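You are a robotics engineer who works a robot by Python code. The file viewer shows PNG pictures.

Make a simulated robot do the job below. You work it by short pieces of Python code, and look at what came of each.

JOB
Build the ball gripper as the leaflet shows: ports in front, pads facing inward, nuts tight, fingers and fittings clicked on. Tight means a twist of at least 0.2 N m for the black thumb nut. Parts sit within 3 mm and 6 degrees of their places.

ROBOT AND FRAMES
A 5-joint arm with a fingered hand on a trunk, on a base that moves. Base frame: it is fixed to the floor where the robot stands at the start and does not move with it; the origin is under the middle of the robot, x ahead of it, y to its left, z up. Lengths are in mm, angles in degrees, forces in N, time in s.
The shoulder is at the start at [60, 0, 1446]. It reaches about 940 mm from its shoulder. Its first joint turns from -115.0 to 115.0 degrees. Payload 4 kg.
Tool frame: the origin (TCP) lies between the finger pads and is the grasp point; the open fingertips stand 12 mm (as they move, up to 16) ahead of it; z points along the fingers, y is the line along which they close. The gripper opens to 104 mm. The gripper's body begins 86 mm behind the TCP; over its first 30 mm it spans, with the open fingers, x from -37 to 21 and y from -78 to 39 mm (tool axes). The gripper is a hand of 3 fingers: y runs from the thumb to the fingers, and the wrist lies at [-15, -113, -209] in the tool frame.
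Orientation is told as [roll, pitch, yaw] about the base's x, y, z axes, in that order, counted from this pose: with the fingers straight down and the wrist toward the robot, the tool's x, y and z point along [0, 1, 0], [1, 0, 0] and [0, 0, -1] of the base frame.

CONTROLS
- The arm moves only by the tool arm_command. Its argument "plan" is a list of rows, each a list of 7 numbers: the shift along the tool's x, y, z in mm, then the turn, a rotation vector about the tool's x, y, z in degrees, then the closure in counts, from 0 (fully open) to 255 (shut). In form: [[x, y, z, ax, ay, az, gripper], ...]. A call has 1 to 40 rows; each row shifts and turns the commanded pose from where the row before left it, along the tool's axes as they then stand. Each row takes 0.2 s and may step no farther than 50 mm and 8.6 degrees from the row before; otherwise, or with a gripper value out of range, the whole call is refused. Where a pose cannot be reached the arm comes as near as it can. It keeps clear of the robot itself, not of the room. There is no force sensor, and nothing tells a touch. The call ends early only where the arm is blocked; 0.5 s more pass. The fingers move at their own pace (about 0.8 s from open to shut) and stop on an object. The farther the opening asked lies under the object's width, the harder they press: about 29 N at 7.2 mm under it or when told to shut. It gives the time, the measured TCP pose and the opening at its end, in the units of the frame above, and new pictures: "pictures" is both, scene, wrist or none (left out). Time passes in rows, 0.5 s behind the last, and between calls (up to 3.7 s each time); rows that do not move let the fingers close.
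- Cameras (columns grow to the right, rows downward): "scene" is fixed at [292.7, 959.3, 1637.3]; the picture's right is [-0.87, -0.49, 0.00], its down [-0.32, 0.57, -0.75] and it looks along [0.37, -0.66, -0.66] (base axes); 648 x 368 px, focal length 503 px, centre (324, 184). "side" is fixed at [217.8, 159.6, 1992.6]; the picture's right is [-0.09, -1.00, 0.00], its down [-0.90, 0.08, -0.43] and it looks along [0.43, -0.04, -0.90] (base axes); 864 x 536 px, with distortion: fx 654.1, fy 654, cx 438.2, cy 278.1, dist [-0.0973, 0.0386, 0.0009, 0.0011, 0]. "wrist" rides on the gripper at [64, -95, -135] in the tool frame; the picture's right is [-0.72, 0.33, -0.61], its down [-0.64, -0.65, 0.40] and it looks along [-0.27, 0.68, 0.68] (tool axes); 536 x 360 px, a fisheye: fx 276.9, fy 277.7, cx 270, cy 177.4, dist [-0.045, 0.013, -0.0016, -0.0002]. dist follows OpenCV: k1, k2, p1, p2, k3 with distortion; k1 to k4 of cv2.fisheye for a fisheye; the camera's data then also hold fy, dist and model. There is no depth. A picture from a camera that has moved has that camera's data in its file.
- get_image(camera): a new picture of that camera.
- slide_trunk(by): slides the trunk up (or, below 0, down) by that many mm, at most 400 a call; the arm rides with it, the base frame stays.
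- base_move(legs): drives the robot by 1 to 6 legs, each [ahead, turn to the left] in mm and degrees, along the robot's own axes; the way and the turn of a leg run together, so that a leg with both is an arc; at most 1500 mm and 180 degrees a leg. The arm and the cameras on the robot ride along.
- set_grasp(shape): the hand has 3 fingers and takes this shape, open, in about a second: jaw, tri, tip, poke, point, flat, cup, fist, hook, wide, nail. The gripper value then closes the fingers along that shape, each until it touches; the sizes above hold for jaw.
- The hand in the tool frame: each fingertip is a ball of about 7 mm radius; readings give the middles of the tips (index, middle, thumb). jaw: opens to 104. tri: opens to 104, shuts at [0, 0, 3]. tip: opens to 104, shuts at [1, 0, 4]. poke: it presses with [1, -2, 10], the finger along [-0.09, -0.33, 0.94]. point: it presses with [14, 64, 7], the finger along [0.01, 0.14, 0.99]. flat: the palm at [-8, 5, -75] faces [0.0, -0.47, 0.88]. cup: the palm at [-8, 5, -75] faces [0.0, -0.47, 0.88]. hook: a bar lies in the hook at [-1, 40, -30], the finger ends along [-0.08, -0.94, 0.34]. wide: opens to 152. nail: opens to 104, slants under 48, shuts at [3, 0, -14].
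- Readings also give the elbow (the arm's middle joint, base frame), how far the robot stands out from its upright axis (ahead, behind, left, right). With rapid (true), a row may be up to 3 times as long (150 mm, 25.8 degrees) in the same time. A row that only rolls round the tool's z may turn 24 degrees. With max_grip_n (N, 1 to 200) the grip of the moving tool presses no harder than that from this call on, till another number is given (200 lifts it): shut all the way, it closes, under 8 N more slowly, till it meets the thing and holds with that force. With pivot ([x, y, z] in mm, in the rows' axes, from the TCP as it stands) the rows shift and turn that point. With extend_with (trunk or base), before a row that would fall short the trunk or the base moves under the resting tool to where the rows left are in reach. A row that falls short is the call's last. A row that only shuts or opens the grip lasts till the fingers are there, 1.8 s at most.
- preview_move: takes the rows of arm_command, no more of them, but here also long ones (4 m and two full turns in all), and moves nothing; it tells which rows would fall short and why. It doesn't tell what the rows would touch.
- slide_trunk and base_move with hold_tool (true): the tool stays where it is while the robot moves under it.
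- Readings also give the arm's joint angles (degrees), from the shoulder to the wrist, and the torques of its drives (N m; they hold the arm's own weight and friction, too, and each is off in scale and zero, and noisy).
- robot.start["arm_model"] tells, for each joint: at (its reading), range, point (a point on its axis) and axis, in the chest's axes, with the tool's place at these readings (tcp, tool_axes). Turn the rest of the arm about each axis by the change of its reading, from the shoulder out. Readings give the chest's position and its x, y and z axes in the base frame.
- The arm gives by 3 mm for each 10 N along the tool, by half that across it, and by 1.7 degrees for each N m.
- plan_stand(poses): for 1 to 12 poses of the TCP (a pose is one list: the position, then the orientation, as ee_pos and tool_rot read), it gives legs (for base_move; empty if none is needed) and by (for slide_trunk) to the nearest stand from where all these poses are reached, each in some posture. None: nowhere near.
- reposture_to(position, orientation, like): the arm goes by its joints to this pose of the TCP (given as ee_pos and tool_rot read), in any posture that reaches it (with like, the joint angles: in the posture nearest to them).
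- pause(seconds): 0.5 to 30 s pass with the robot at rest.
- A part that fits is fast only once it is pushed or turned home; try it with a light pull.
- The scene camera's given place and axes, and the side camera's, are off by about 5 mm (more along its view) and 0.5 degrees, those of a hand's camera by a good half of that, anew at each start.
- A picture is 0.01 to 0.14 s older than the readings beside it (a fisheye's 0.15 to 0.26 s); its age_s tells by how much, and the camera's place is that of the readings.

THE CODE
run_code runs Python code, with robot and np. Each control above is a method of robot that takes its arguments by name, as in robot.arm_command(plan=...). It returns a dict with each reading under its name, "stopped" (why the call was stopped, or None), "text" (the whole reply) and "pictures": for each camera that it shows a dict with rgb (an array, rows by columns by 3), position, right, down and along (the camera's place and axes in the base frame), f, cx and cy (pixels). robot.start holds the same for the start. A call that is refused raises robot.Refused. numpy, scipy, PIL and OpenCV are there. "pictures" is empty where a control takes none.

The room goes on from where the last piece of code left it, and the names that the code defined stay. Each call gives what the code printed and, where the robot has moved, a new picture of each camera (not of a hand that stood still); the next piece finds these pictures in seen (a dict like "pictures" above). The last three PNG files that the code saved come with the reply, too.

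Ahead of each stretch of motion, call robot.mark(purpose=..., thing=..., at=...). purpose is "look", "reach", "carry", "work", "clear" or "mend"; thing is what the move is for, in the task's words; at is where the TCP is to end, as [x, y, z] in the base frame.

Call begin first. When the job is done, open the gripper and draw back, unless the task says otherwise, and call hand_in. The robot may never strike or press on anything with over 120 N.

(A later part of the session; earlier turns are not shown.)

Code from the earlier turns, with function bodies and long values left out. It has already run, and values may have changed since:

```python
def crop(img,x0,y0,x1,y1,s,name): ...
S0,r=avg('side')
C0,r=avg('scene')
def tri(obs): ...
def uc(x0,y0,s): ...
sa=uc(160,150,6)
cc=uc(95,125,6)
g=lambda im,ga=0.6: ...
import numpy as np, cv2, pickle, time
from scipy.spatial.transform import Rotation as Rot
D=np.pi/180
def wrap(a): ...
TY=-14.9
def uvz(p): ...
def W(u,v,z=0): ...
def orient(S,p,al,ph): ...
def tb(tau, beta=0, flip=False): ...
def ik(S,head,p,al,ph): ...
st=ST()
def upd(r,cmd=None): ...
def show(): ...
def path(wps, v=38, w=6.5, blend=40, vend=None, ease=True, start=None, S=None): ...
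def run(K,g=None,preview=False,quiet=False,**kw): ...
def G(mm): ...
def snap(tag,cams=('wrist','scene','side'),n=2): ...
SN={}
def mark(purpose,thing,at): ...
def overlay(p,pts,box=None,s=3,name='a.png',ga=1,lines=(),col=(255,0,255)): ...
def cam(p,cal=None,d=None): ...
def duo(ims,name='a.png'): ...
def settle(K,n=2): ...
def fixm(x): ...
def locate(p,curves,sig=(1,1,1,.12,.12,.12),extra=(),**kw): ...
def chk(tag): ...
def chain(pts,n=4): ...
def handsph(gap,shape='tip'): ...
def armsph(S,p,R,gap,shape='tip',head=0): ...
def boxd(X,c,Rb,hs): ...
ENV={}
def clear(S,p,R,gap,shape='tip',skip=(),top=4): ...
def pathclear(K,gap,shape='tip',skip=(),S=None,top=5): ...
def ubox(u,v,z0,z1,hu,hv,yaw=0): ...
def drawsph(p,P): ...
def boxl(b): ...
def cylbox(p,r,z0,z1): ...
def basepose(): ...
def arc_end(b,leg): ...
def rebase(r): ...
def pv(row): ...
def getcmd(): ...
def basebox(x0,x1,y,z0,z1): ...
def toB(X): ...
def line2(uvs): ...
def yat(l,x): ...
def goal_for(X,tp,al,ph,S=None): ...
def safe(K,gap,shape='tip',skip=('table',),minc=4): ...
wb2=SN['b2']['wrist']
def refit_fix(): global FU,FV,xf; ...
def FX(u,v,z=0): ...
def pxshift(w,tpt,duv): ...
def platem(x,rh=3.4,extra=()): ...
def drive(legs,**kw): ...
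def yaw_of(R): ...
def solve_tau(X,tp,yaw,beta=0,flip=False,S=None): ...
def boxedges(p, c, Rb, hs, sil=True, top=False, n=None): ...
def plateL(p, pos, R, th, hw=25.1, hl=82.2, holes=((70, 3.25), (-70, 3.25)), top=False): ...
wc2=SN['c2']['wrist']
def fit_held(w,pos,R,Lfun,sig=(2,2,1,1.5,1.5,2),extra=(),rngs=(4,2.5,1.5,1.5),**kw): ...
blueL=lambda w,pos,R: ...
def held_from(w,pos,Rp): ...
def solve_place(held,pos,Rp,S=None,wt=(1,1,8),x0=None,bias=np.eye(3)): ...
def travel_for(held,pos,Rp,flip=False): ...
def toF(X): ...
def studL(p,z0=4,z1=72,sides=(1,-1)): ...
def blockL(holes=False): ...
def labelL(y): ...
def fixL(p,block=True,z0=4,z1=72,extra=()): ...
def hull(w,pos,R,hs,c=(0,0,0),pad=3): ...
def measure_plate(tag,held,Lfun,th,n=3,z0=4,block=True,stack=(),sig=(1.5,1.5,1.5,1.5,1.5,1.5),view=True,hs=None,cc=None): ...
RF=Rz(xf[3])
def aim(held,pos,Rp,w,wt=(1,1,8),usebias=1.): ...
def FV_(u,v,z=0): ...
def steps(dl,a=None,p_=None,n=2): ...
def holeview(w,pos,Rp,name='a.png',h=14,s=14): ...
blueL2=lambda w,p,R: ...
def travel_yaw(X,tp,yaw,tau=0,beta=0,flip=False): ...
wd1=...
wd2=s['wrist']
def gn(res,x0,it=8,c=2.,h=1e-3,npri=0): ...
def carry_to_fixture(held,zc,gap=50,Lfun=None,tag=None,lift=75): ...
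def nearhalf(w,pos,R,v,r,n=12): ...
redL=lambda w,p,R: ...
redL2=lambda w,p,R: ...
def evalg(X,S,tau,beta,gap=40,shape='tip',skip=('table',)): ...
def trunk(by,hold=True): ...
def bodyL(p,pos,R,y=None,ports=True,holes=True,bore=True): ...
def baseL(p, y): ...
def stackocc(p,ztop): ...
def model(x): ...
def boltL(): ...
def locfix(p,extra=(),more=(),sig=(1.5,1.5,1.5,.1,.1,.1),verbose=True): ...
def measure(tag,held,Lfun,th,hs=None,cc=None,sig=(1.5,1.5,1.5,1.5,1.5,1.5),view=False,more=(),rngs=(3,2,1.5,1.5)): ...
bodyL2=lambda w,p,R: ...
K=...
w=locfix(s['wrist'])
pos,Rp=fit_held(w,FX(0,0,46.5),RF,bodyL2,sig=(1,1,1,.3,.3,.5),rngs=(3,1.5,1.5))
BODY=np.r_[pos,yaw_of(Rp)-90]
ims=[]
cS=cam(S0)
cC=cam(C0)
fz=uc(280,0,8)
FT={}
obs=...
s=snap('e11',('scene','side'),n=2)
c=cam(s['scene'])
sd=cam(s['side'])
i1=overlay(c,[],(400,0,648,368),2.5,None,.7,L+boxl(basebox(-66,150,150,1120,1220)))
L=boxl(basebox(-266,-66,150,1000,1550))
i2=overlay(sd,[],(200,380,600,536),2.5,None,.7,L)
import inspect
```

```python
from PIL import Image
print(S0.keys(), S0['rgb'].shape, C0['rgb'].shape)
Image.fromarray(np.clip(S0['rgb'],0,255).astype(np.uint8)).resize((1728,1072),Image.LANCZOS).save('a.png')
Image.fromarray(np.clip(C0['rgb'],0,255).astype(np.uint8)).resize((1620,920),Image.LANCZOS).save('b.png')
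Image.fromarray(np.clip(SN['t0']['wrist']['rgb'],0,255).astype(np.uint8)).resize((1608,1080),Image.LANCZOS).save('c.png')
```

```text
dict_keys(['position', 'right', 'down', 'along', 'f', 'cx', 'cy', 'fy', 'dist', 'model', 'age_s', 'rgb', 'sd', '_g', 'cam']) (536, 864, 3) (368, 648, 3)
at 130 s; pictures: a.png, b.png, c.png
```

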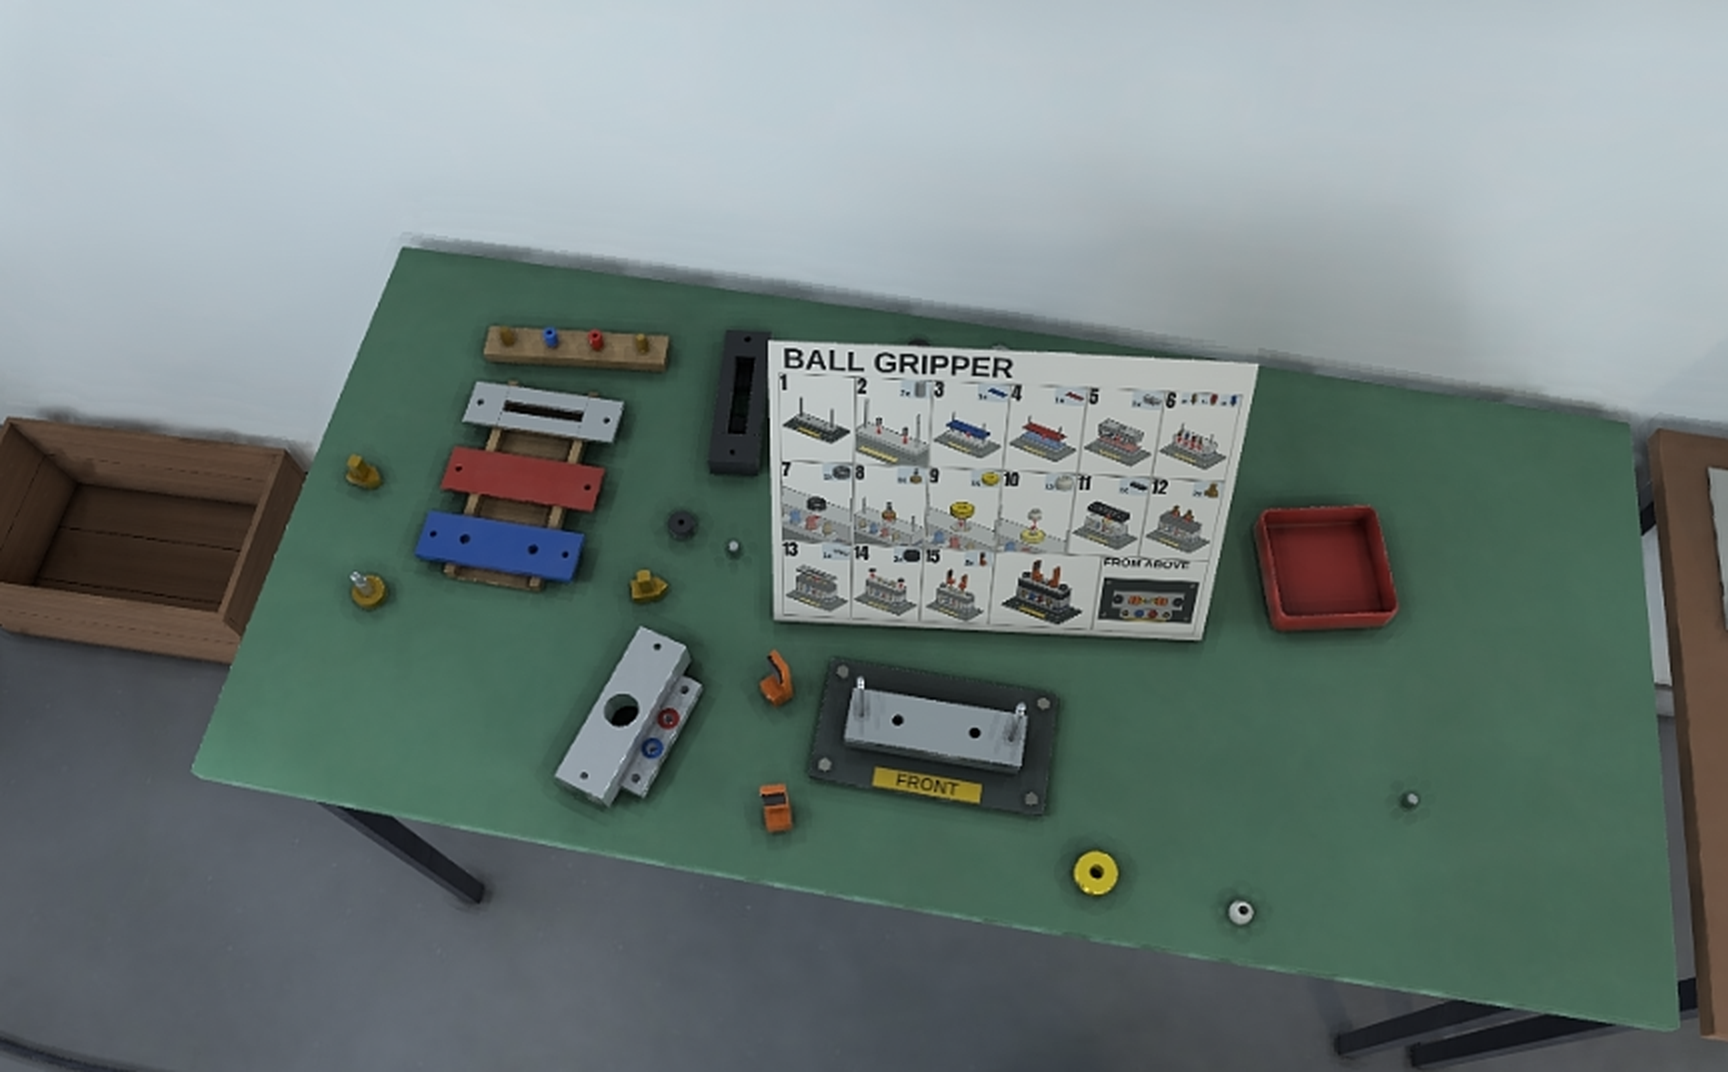

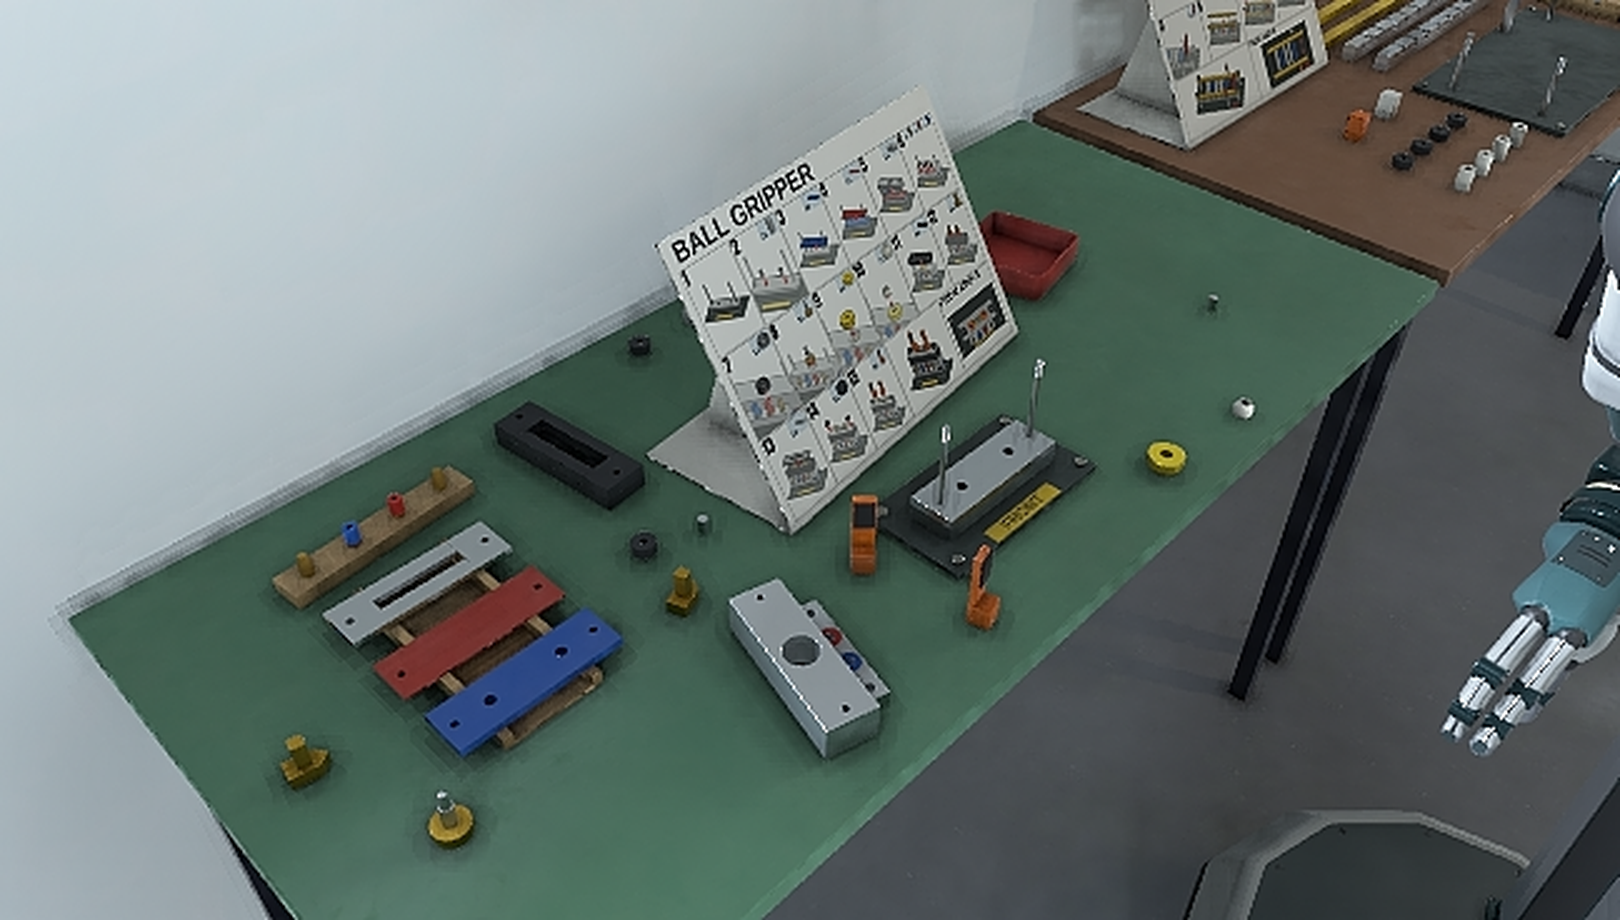

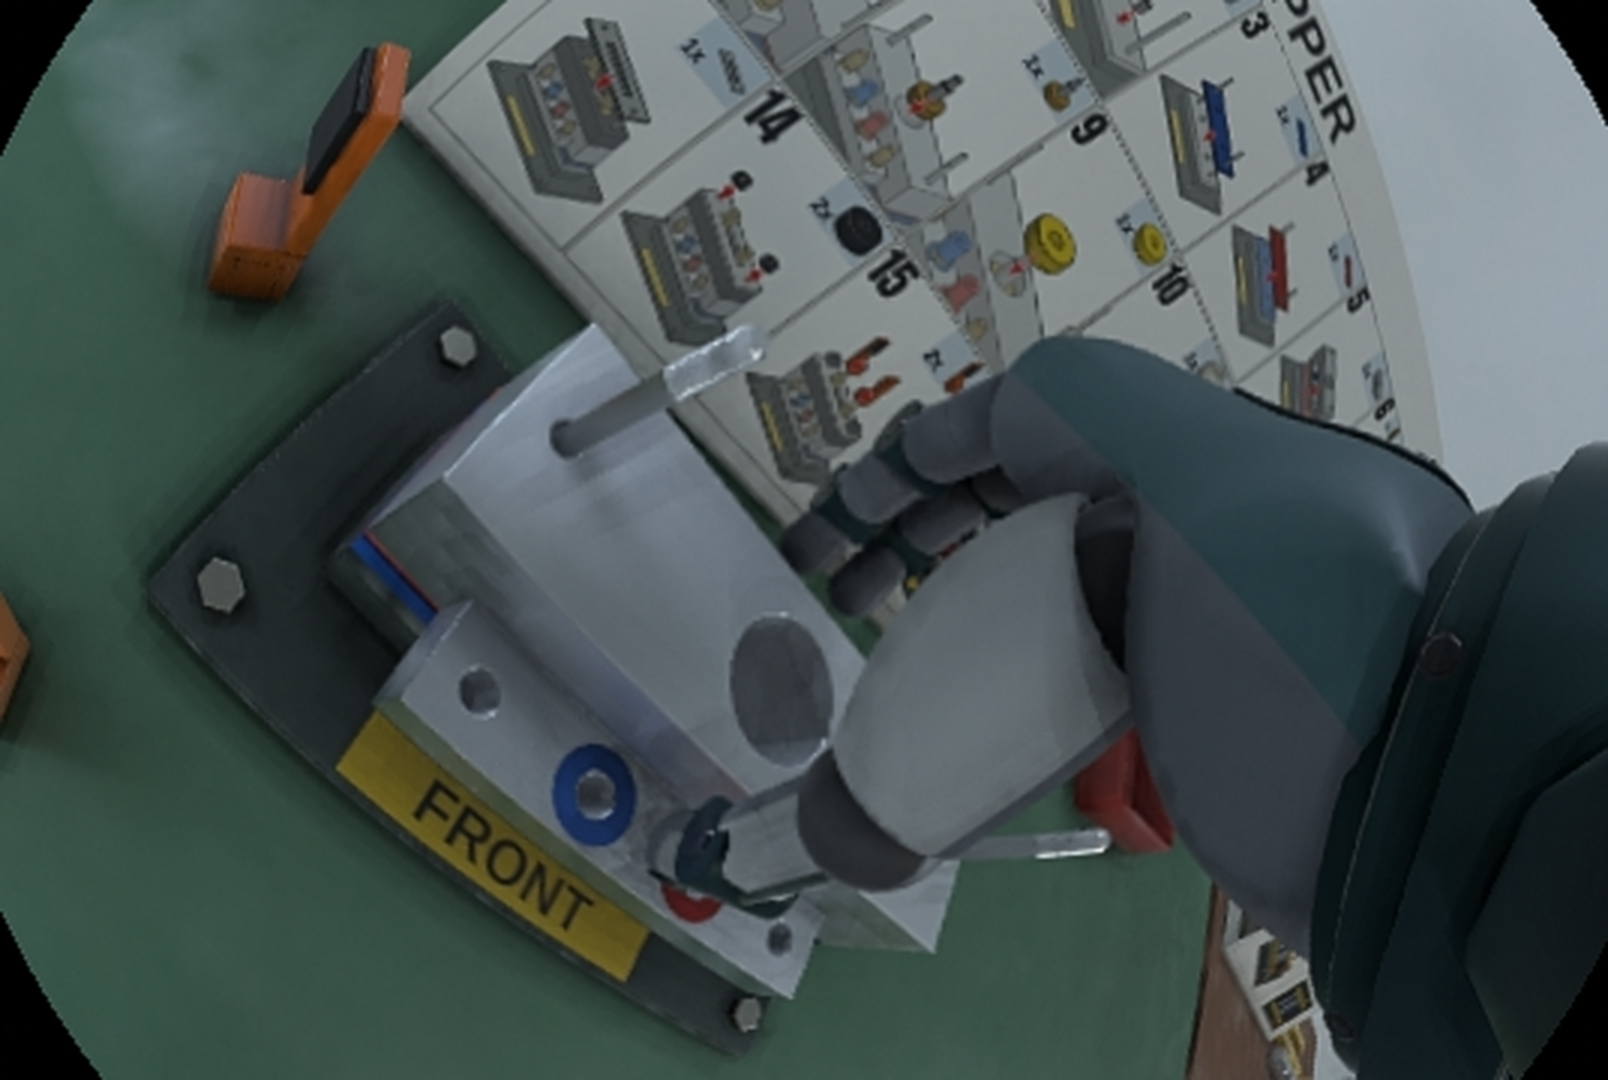

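```python
mark('clear','valve body',st.p+[0,0,100])
r=trunk(100,hold=False)
snap('f0')
```

```text
t 131.6 stop=None p [591.5  73.5 978.6] uvz [552.71 223.12 978.6 ] err(uvz) [-0.25  0.32  0.34] erot [-0.07 -0.02 -0.05] gap 66.5
   al,ph,psi,off [ 38.86 -22.11 -32.67  -0.19] S [ 153.44  351.09 1444.01] head 75.9 q [108.8  67.3 123.  -49.1 -22.2] tq [ -0.18 -15.26  -0.56  -0.58   0.03] tips [[5.8, 39.6, 3.5], [-11.3, 40.6, 3.5], [0.2, -41.8, 3.1]]
at 132 s; pictures: scene, wrist, side
```

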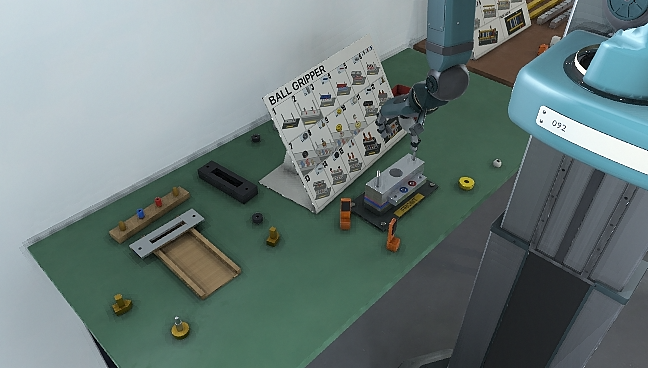

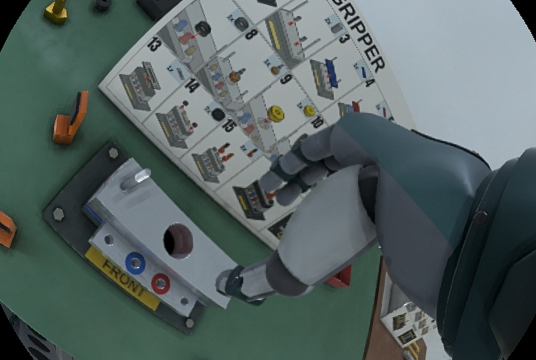

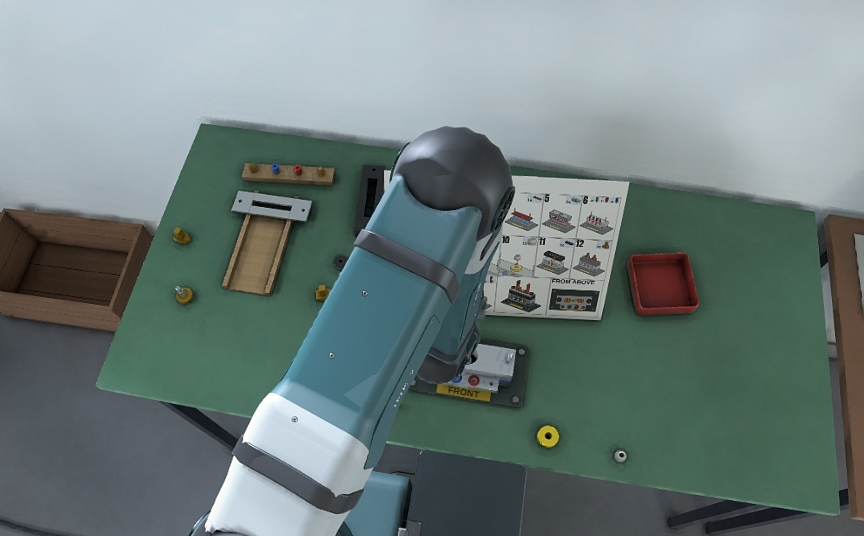

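```python
ims=[robot.get_image(camera='side')['pictures']['side']['rgb'].astype(float) for i in range(8)]
A=np.mean(ims,0)
def big(img,x0,y0,x1,y1,s,name,ga=1.0):
    a=np.clip(img[y0:y1,x0:x1],0,255)/255.
    Image.fromarray((a**ga*255).astype(np.uint8)).resize(((x1-x0)*s,(y1-y0)*s),Image.BICUBIC).save(name)
big(A,490,190,625,322,11,'a.png',0.8)
big(SN['f0']['wrist']['rgb'],90,0,390,260,5,'b.png',0.8)
for bu in (410,420,430):
  S=W(bu+60,515,1444)
  print('base u',bu)
  for v in (48,16,-16,-48):
    X=FX(-38.6,v+.65,26+20)
    for tau in (0,):
        a,p_=tb(tau,0); gl=goal_for(X,[1,0,5],a,p_,S); I=ik(S,TY,gl,a,p_); R,_=orient(S,gl,a,p_)
        print(v,uvz(gl).round(),I['q'].round(),{k:np.round(x) for k,x in I.items() if k in('d','r')},'ydir',wrap(np.degrees(np.arctan2(R[1,1],R[0,1]))-TY).round(1))
print(I.keys())
```

```text
base u 410
48 [513. 270. 885.] [ 84.  93. 127. -77.  -0.] {'d': np.float64(375.0)} ydir -83.6
16 [513. 238. 885.] [ 84.  90. 125. -72.  -0.] {'d': np.float64(388.0)} ydir -84.4
-16 [513. 206. 885.] [ 85.  88. 122. -67.  -0.] {'d': np.float64(402.0)} ydir -84.9
-48 [513. 174. 885.] [ 85.  86. 119. -61.  -0.] {'d': np.float64(419.0)} ydir -85.4
base u 420
48 [513. 270. 885.] [ 86.  93. 127. -78.  -0.] {'d': np.float64(375.0)} ydir -85.9
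16 [513. 238. 885.] [ 86.  90. 125. -72.  -0.] {'d': np.float64(387.0)} ydir -86.4
-16 [513. 206. 885.] [ 87.  88. 122. -67.  -0.] {'d': np.float64(402.0)} ydir -86.8
-48 [513. 174. 885.] [ 87.  86. 119. -61.  -0.] {'d': np.float64(418.0)} ydir -87.1
base u 430
48 [513. 270. 885.] [ 88.  93. 128. -78.  -0.] {'d': np.float64(374.0)} ydir -88.3
16 [513. 238. 885.] [ 88.  90. 125. -72.  -0.] {'d': np.float64(387.0)} ydir -88.5
-16 [513. 206. 885.] [ 89.  88. 122. -67.  -0.] {'d': np.float64(401.0)} ydir -88.6
-48 [513. 174. 885.] [ 89.  86. 119. -61.  -0.] {'d': np.float64(418.0)} ydir -88.7
dict_keys(['q', 'R', 'w', 'el', 'psi', 'd'])
at 132 s; pictures: a.png, b.png
```

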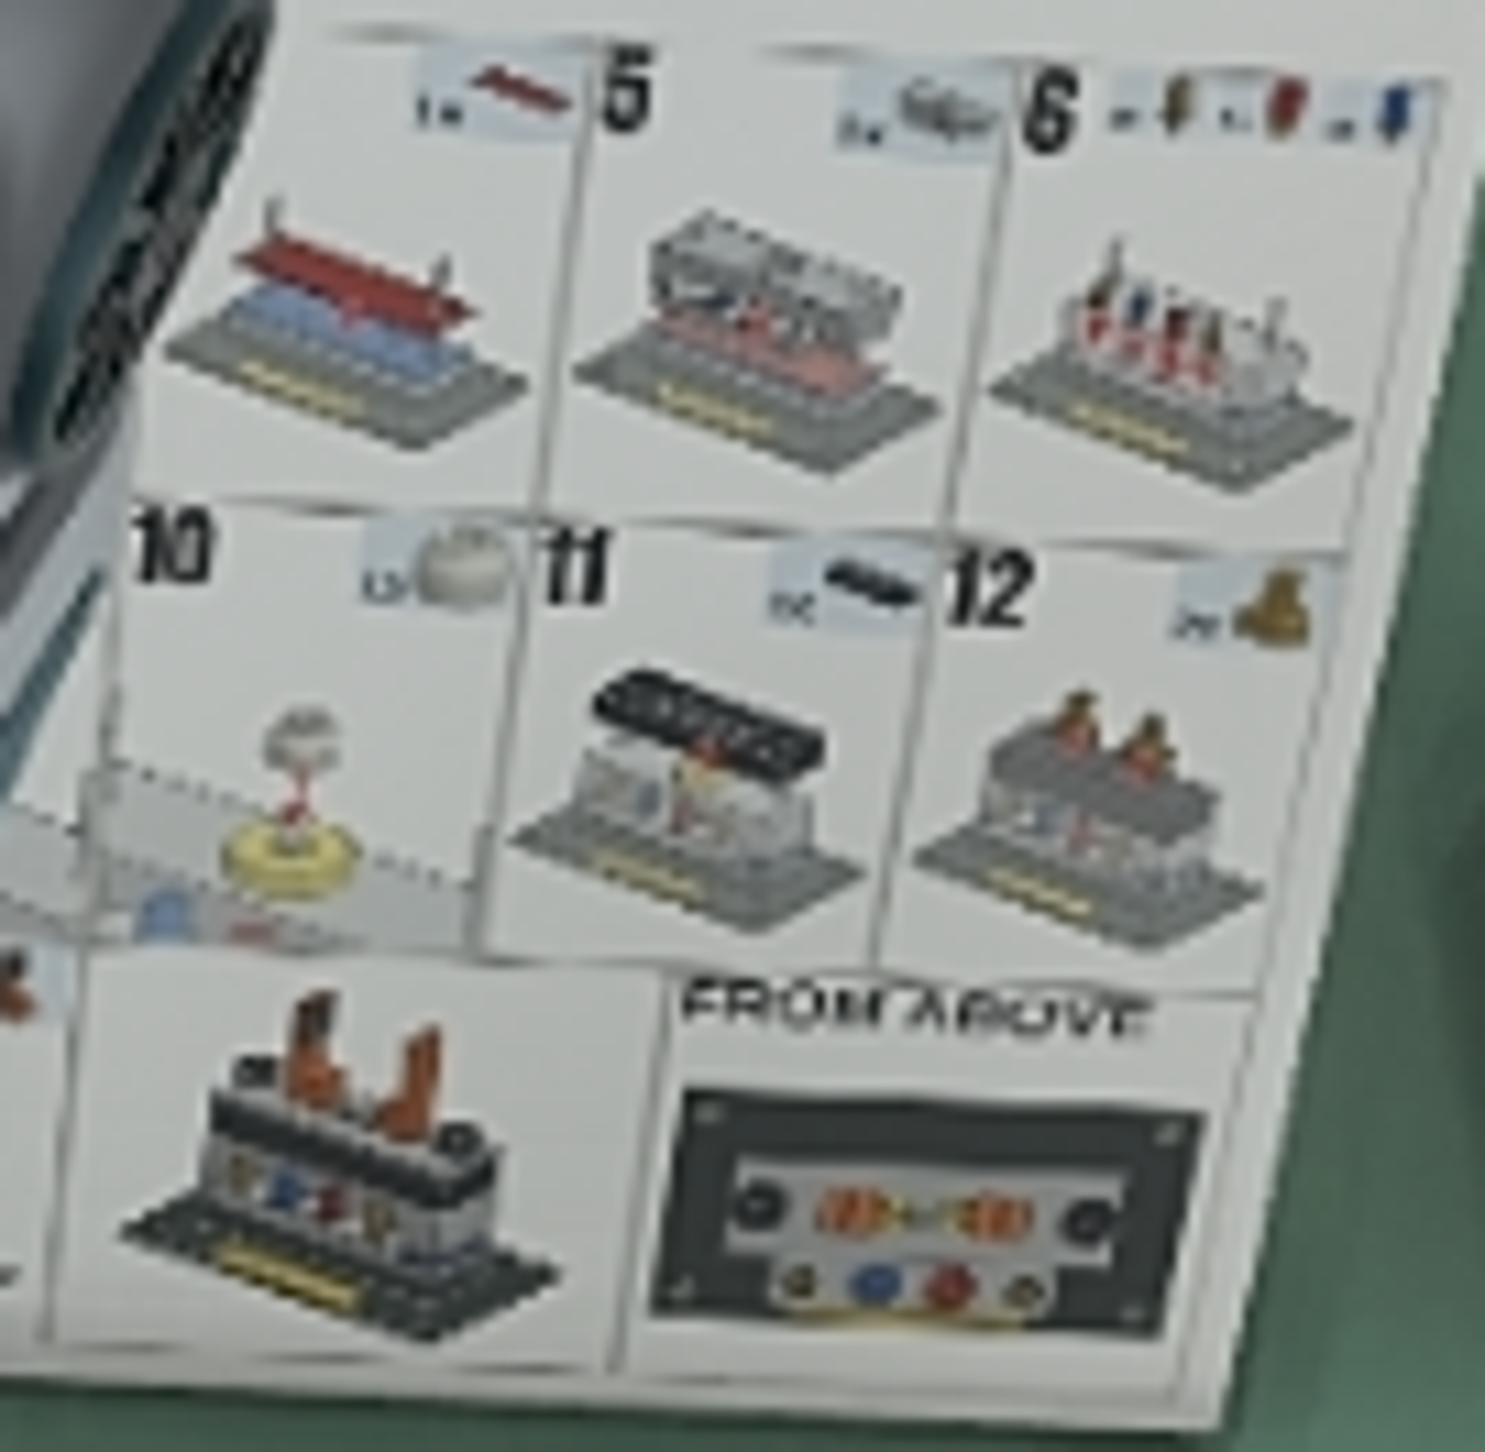

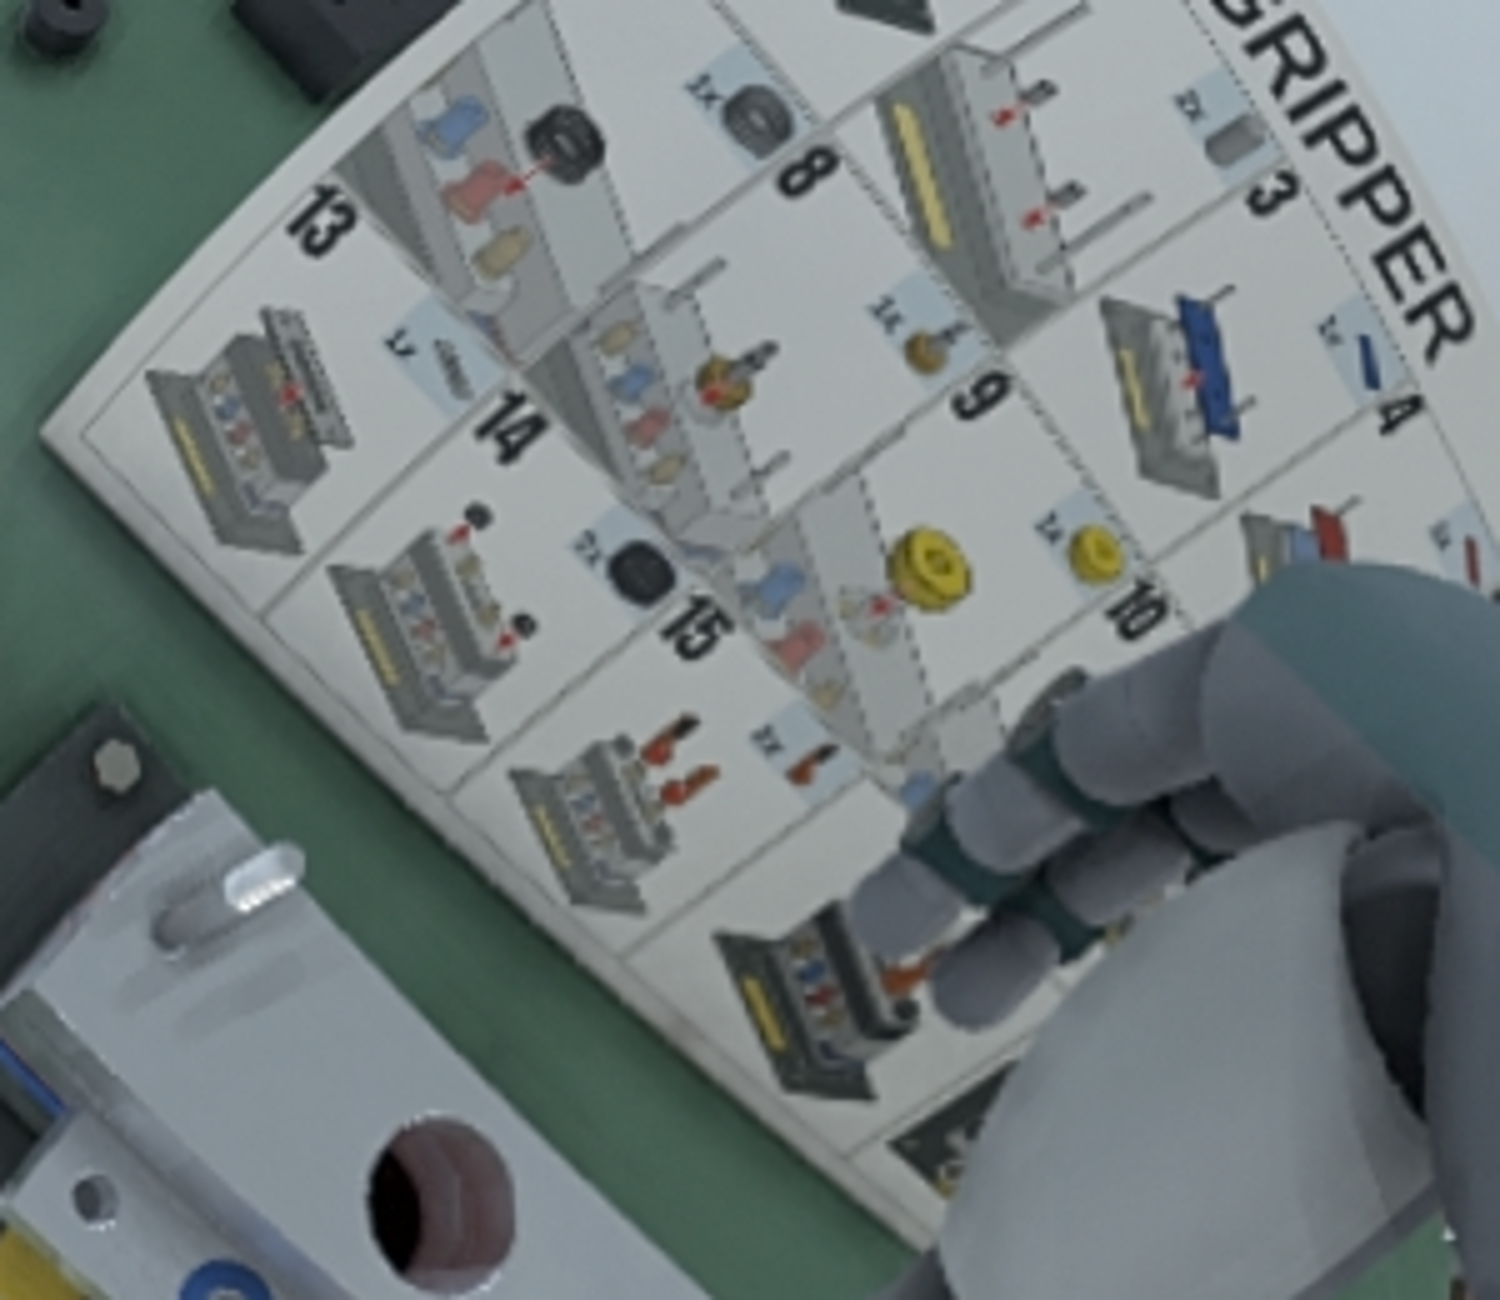

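```python
print(FT)
b=basepose(); print(b)
t=-b[2]; am=(b[2]+t/2)*D; ch=(513-b[1])/np.sin(am); L=ch/np.sinc(t*D/2/np.pi)
e=arc_end(b,[L,t]); legs=[[L*1.008,t],[(422-e[0])*1.012,0]]
print(legs,e)
# hand's sweep during the drive, in the table frame
rel=uvz(st.p)[:2]-b[:2]
for f in np.linspace(0,1,6):
    e_=arc_end(b,[L*f,t*f]); a=(e_[2]-b[2])*D
    print((e_[:2]+np.array([[np.cos(a),-np.sin(a)],[np.sin(a),np.cos(a)]])@rel).round())
mark('reach','right silencer fitting',np.array(FT['silR'])+[0,0,-8])
r=robot.set_grasp(shape='tip'); upd(r); st.g=0
r=drive(legs)
snap('f1')
```

```text
{'silL': array([1073.77,  488.3 ,  836.7 ]), 'blue': array([1066.99,  439.34,  834.82]), 'red': array([1058.81,  389.72,  834.54]), 'silR': array([1049.19,  340.16,  835.44])}
[154.03 291.09  90.85]
[[np.float64(349.4952144077271), np.float64(-90.84847098784354)], [np.float64(49.9183190373542), 0]] [372.67 513.     0.  ]
[553. 223.]
[522. 171.]
[476. 130.]
[419. 106.]
[358. 101.]
[299. 115.]
clock: 137.6
ee_pos: [394.5, 26.7, 978.4]
tool_rot: [-13.7, 0.3, -101.5]
finger_gap: 98.0
shape: tip
fingertips: [[0.6, 58.0, 3.1], [-8.6, -4.6, -47.3], [0.5, -60.2, 1.3]]
joint angles: [108.8, 67.2, 0.0, 123.0, 0.0, -49.1, -22.2]
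joint torques: [-0.94, -14.94, 0.36, -0.71, 0.17, -0.54, 0.04]
elbow: [440.8, 106.9, 1543.6]
trunk travel left (down, up): [-958.0, 32.0]
robot x, y, heading: [538.8, 401.1, -10.3]
stands out: [286.0, 286.0, 326.0, 464.0]
chest position: [536.9, 404.5, 1445.5]
chest axes: [[0.984, -0.178, 0.001], [0.178, 0.984, 0.0], [-0.001, 0.0001, 1.0]]
cut short: leg 1
t 137.6 stop=None p [394.5  26.7 978.4] uvz [374.37 127.24 978.4 ] err(uvz) [-0.1   0.77  0.12] erot [ 0.02 -0.02 -0.  ] gap 98.0
   al,ph,psi,off [  38.83  -21.98 -118.79   -0.17] S [ 474.66  533.51 1445.66] head -10.3 q [108.8  67.2 123.  -49.1 -22.2] tq [ -0.94 -14.94  -0.71  -0.54   0.04] tips [[0.6, 58.0, 3.1], [-8.6, -4.6, -47.3], [0.5, -60.2, 1.3]]
base [414.84 528.95   4.65] cmd off [  38.84  -21.95 -118.73   -0.22]
at 142 s; pictures: scene, wrist, side
```

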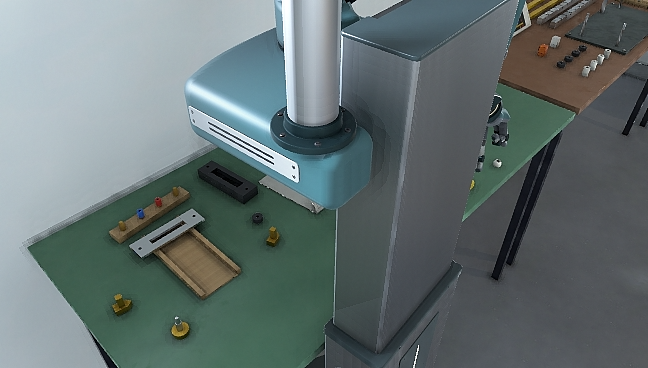

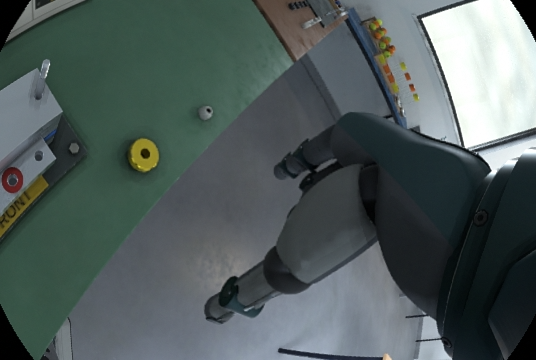

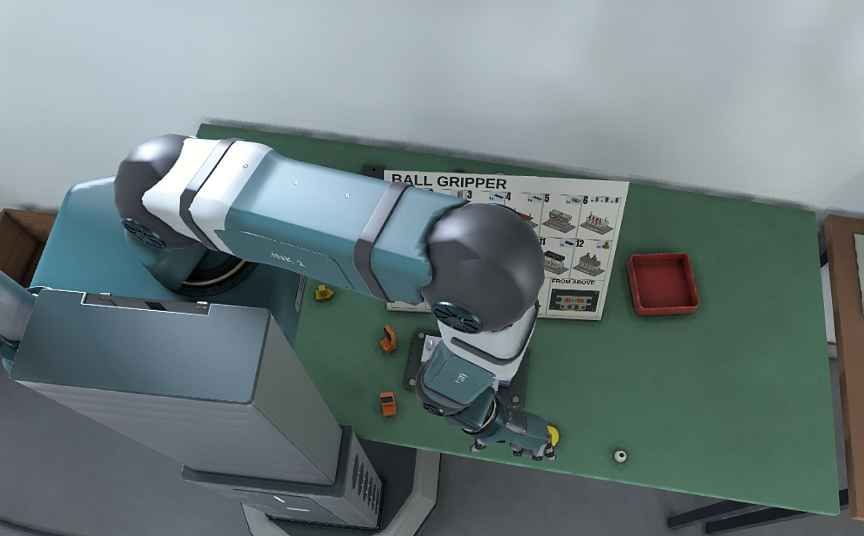

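```python
a=SN['f0']['side']['rgb'].astype(float); b_=SN['f1']['side']['rgb'].astype(float)
d=np.abs(a-b_).mean(2); Image.fromarray(np.clip(d*6,0,255).astype(np.uint8)).resize((1296,804)).save('a.png')
a=SN['f0']['scene']['rgb'].astype(float); b_=SN['f1']['scene']['rgb'].astype(float)
d=np.abs(a-b_).mean(2); Image.fromarray(np.clip(d*6,0,255).astype(np.uint8)).resize((1296,736)).save('b.png')
big(SN['f1']['scene']['rgb'],0,100,400,368,4,'c.png',0.7)
```

```text
at 142 s; pictures: a.png, b.png, c.png
```

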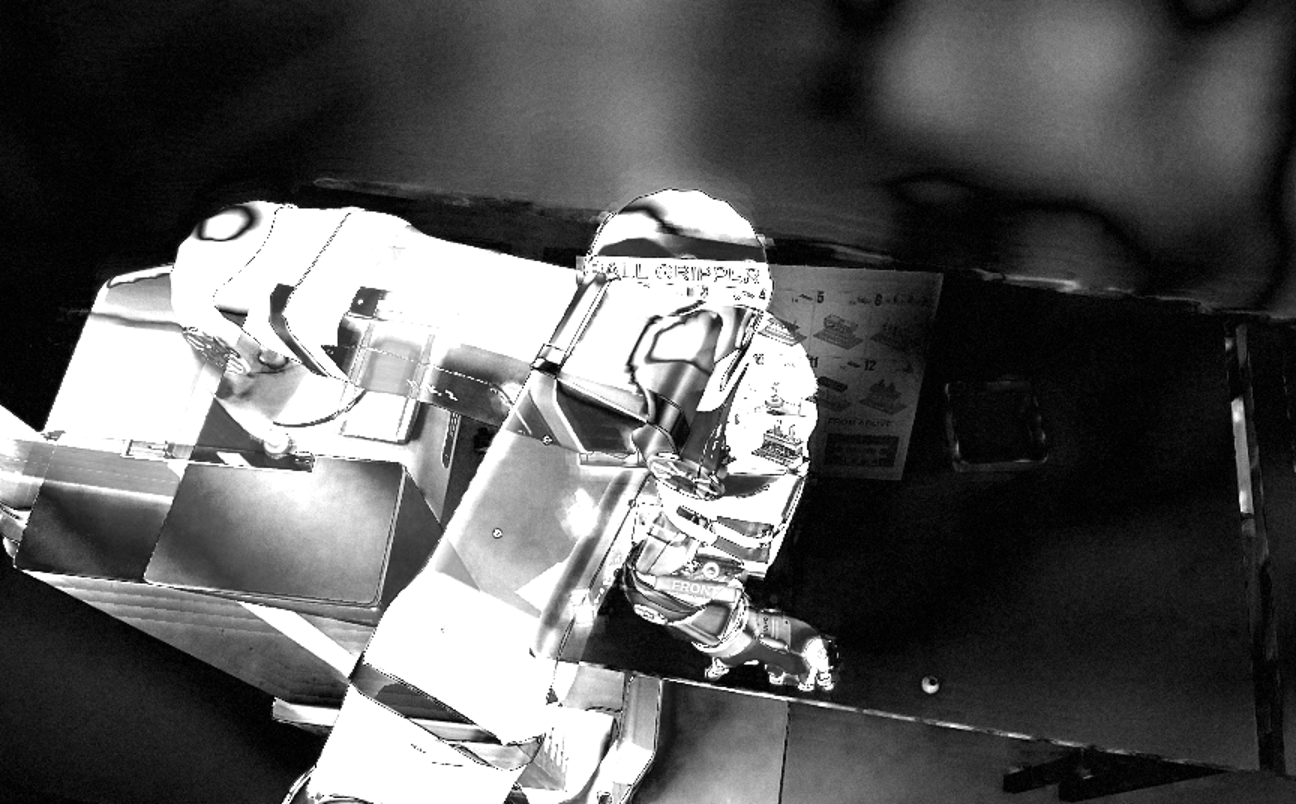

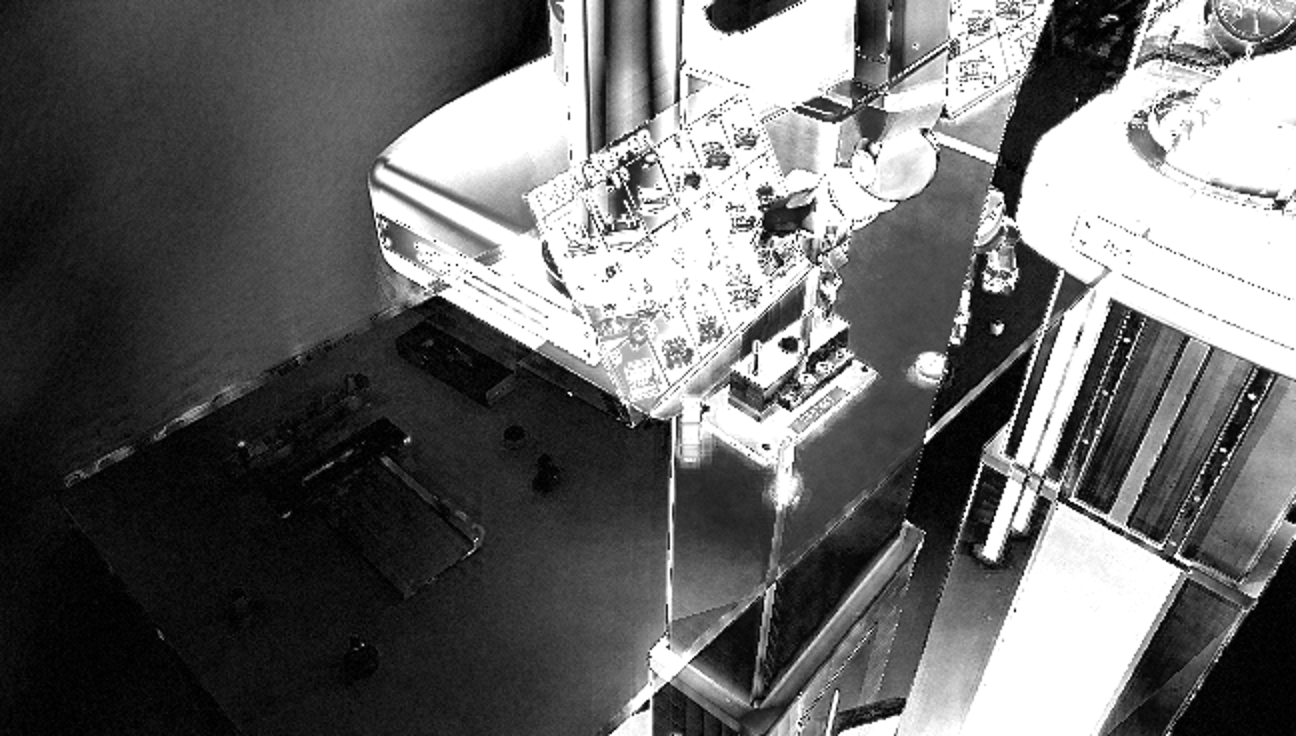

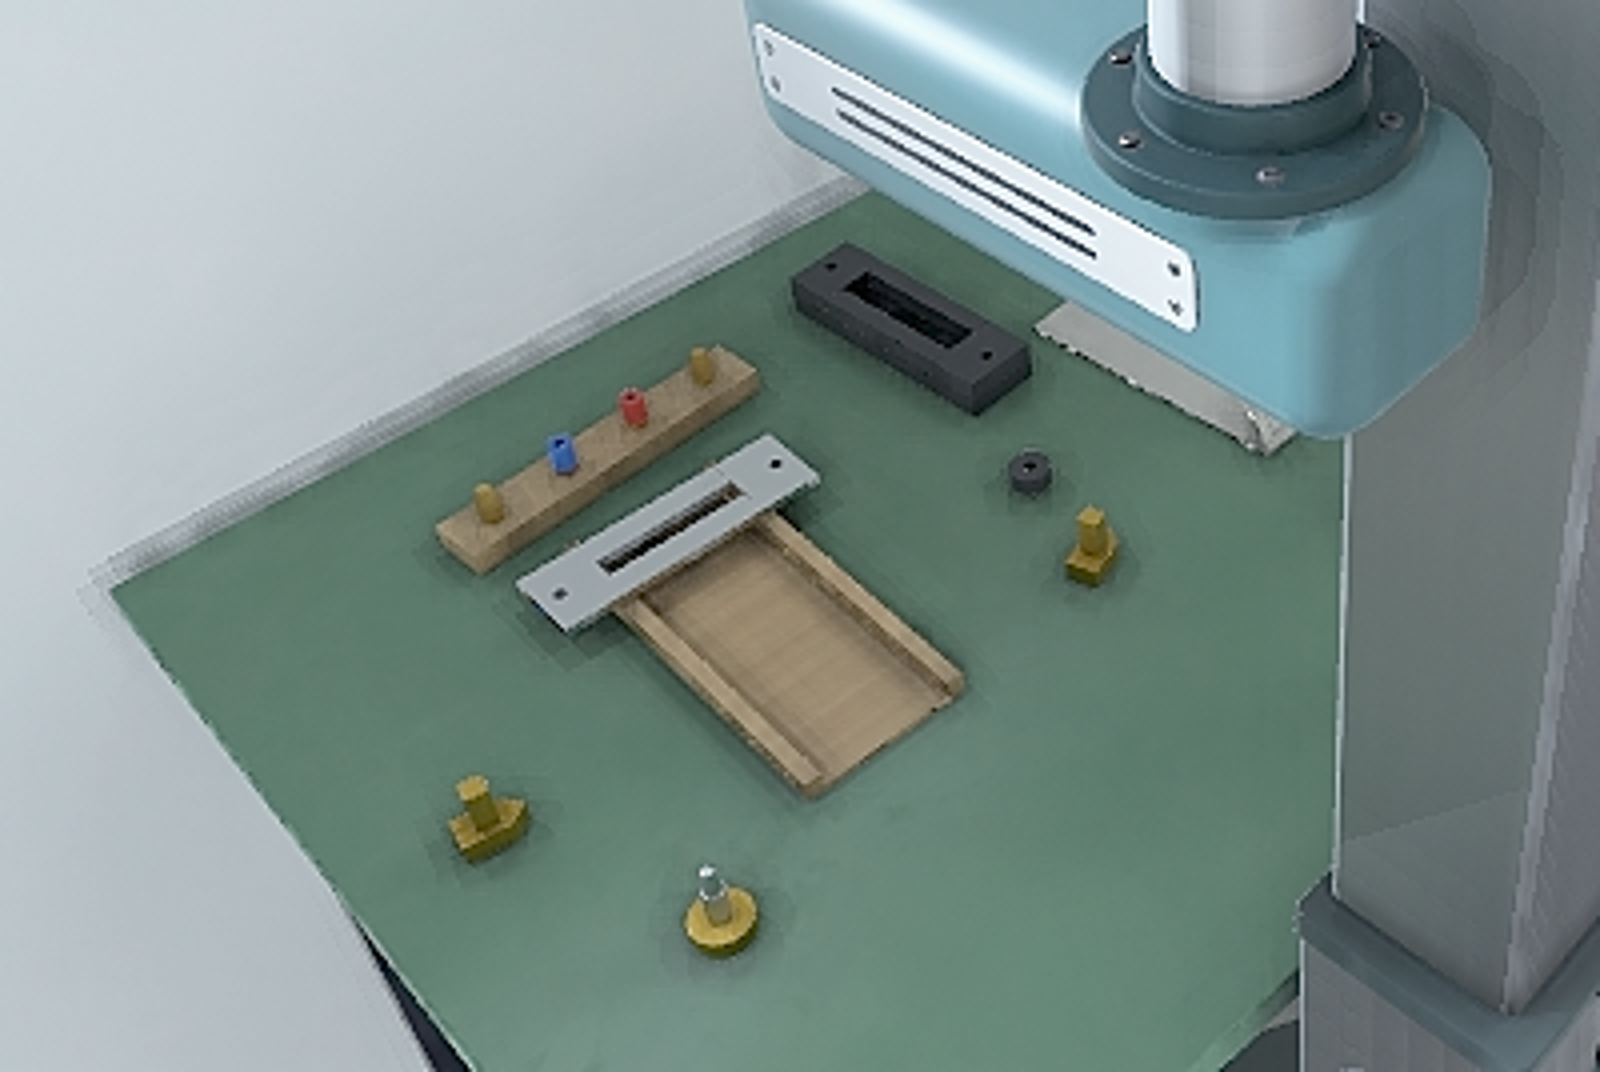

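```python
def PO(r,az,z):
    a=(az+TY)*D; return np.array([st.S[0]+r*np.cos(a),st.S[1]+r*np.sin(a),z])
def pol(p):
    d=np.array(p[:2])-st.S[:2]; return np.array([np.hypot(*d),wrap(np.degrees(np.arctan2(d[1],d[0]))-TY),p[2]])
ENV['stack']=ubox(552,221.6,800,881,25,82)
ENV['ledge']=ubox(514,221.6,834,860,13,60)
print(pol(st.cp),[pol(FT[k]) for k in FT])
A0,P0=tb(0,0); print(A0,P0)
hv=goal_for(FT['silR']+[0,0,34],[2,1,5],A0,P0)
wps=[np.r_[PO(300,-78,990),A0,-10],np.r_[PO(222,-45,975),A0,P0],np.r_[PO(222,-18,955),A0,P0],np.r_[PO(400,6,905),A0,P0],np.r_[hv,A0,P0]]
K=settle(path(wps,v=45,blend=60))
print(len(K)); print(np.array([pol(k) for k in K]).round())
ok=safe(K,40)
run(K,g=G(36),preview=True)
```

```text
[ 419.19 -103.83  978.28] [array([487.19,  26.12, 836.7 ]), array([473.33,  20.45, 834.82]), array([462.94,  14.43, 834.54]), array([456.43,   8.19, 835.44])]
37.0 -0.0
Traceback (most recent call last):
  File "code96", line 11, in <module>
    K=settle(path(wps,v=45,blend=60))
             ~~~~^^^^^^^^^^^^^^^^^^^
ValueError: operands could not be broadcast together with shapes (2,) (0,)
at 142 s; pictures: none, as the robot has not moved
```

```python
import linecache
import ast
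SRC={}
for i in range(97):
    s_=''.join(linecache.getlines('code%d'%i))
    try: tr_=ast.parse(s_)
    except Exception: continue
    for nd in tr_.body:
        if isinstance(nd,ast.FunctionDef): SRC[nd.name]=ast.get_source_segment(s_,nd)
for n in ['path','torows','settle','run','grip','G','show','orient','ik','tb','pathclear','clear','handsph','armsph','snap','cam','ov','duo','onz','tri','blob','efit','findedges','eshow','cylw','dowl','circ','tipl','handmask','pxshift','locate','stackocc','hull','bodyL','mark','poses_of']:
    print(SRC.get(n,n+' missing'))
```

```text
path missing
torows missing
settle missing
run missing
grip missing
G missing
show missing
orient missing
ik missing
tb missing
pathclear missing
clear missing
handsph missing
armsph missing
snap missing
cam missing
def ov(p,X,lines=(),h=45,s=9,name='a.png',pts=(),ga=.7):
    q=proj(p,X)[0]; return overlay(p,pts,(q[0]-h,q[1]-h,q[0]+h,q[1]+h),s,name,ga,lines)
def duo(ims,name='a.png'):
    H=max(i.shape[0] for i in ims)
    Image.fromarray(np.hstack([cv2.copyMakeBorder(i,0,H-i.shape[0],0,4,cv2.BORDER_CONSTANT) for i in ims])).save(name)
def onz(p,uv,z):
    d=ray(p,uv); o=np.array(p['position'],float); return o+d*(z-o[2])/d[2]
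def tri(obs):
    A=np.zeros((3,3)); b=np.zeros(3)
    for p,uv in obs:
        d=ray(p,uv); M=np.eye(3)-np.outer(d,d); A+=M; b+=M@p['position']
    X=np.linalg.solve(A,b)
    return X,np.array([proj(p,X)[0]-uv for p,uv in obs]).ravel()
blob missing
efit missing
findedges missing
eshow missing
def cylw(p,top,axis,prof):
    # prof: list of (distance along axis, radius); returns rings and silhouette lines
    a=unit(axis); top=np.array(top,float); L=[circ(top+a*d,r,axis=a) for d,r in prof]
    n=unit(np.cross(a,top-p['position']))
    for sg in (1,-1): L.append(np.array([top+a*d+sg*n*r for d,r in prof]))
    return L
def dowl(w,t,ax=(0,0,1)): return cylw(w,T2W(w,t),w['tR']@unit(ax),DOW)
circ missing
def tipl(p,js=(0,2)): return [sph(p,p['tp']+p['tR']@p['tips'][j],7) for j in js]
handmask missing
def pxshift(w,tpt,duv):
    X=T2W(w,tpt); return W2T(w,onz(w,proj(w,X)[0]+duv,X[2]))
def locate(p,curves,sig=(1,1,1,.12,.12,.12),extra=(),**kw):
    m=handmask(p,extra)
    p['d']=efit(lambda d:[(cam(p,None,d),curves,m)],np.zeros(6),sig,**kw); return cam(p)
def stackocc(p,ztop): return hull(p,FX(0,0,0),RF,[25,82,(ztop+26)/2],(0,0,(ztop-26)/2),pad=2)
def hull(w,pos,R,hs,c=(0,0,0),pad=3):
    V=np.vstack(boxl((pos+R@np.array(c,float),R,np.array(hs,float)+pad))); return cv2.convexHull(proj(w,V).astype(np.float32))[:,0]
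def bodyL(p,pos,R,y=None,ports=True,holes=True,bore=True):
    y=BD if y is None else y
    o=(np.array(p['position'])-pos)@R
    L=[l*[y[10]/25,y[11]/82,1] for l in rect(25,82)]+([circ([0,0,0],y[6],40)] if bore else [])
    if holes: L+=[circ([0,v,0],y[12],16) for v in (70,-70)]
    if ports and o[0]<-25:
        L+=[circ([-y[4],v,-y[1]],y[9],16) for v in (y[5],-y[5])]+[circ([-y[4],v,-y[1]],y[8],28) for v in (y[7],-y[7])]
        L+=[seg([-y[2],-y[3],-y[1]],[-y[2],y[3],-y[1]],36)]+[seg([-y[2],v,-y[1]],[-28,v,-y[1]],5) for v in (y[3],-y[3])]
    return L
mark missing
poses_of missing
at 142 s; pictures: none, as the robot has not moved
```

```python
import re
bad=[]
for i in range(97):
    e_=linecache.cache['code%d'%i]
    try: ast.parse(''.join(e_[2]))
    except Exception as ex: bad.append((i,len(e_[2]),str(ex)[:50]))
print(bad)
ALL={i:''.join(linecache.cache['code%d'%i][2]) for i in range(97)}
for n in ['path','run','efit','cam','snap','handmask','blob']:
    print(n,[i for i in ALL if 'def %s('%n in ALL[i]], globals()[n].__code__.co_filename, globals()[n].__code__.co_firstlineno)
print([len(ALL[i]) for i in ALL])
```

```text
[]
path [8] <string> 56
run [8] <string> 85
efit [28, 66] <string> 1
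cam [14] <string> 7
snap [8] <string> 105
handmask [28] <string> 2
blob [13] <string> 6
[4, 545, 542, 129, 3334, 1645, 335, 1934, 6743, 217, 276, 1248, 270, 3567, 4648, 710, 791, 553, 691, 374, 506, 280, 357, 1097, 328, 2108, 896, 698, 4547, 767, 518, 567, 489, 3828, 692, 747, 958, 814, 1053, 431, 1178, 1169, 736, 250, 565, 945, 832, 873, 999, 289, 642, 2125, 834, 1176, 1568, 1736, 436, 149, 533, 102, 635, 180, 299, 358, 1240, 628, 1002, 1121, 613, 305, 473, 260, 416, 235, 1441, 815, 682, 734, 735, 938, 1415, 364, 1043, 1631, 1932, 126, 453, 641, 907, 531, 590, 408, 77, 819, 566, 444, 695]
at 142 s; pictures: none, as the robot has not moved
```

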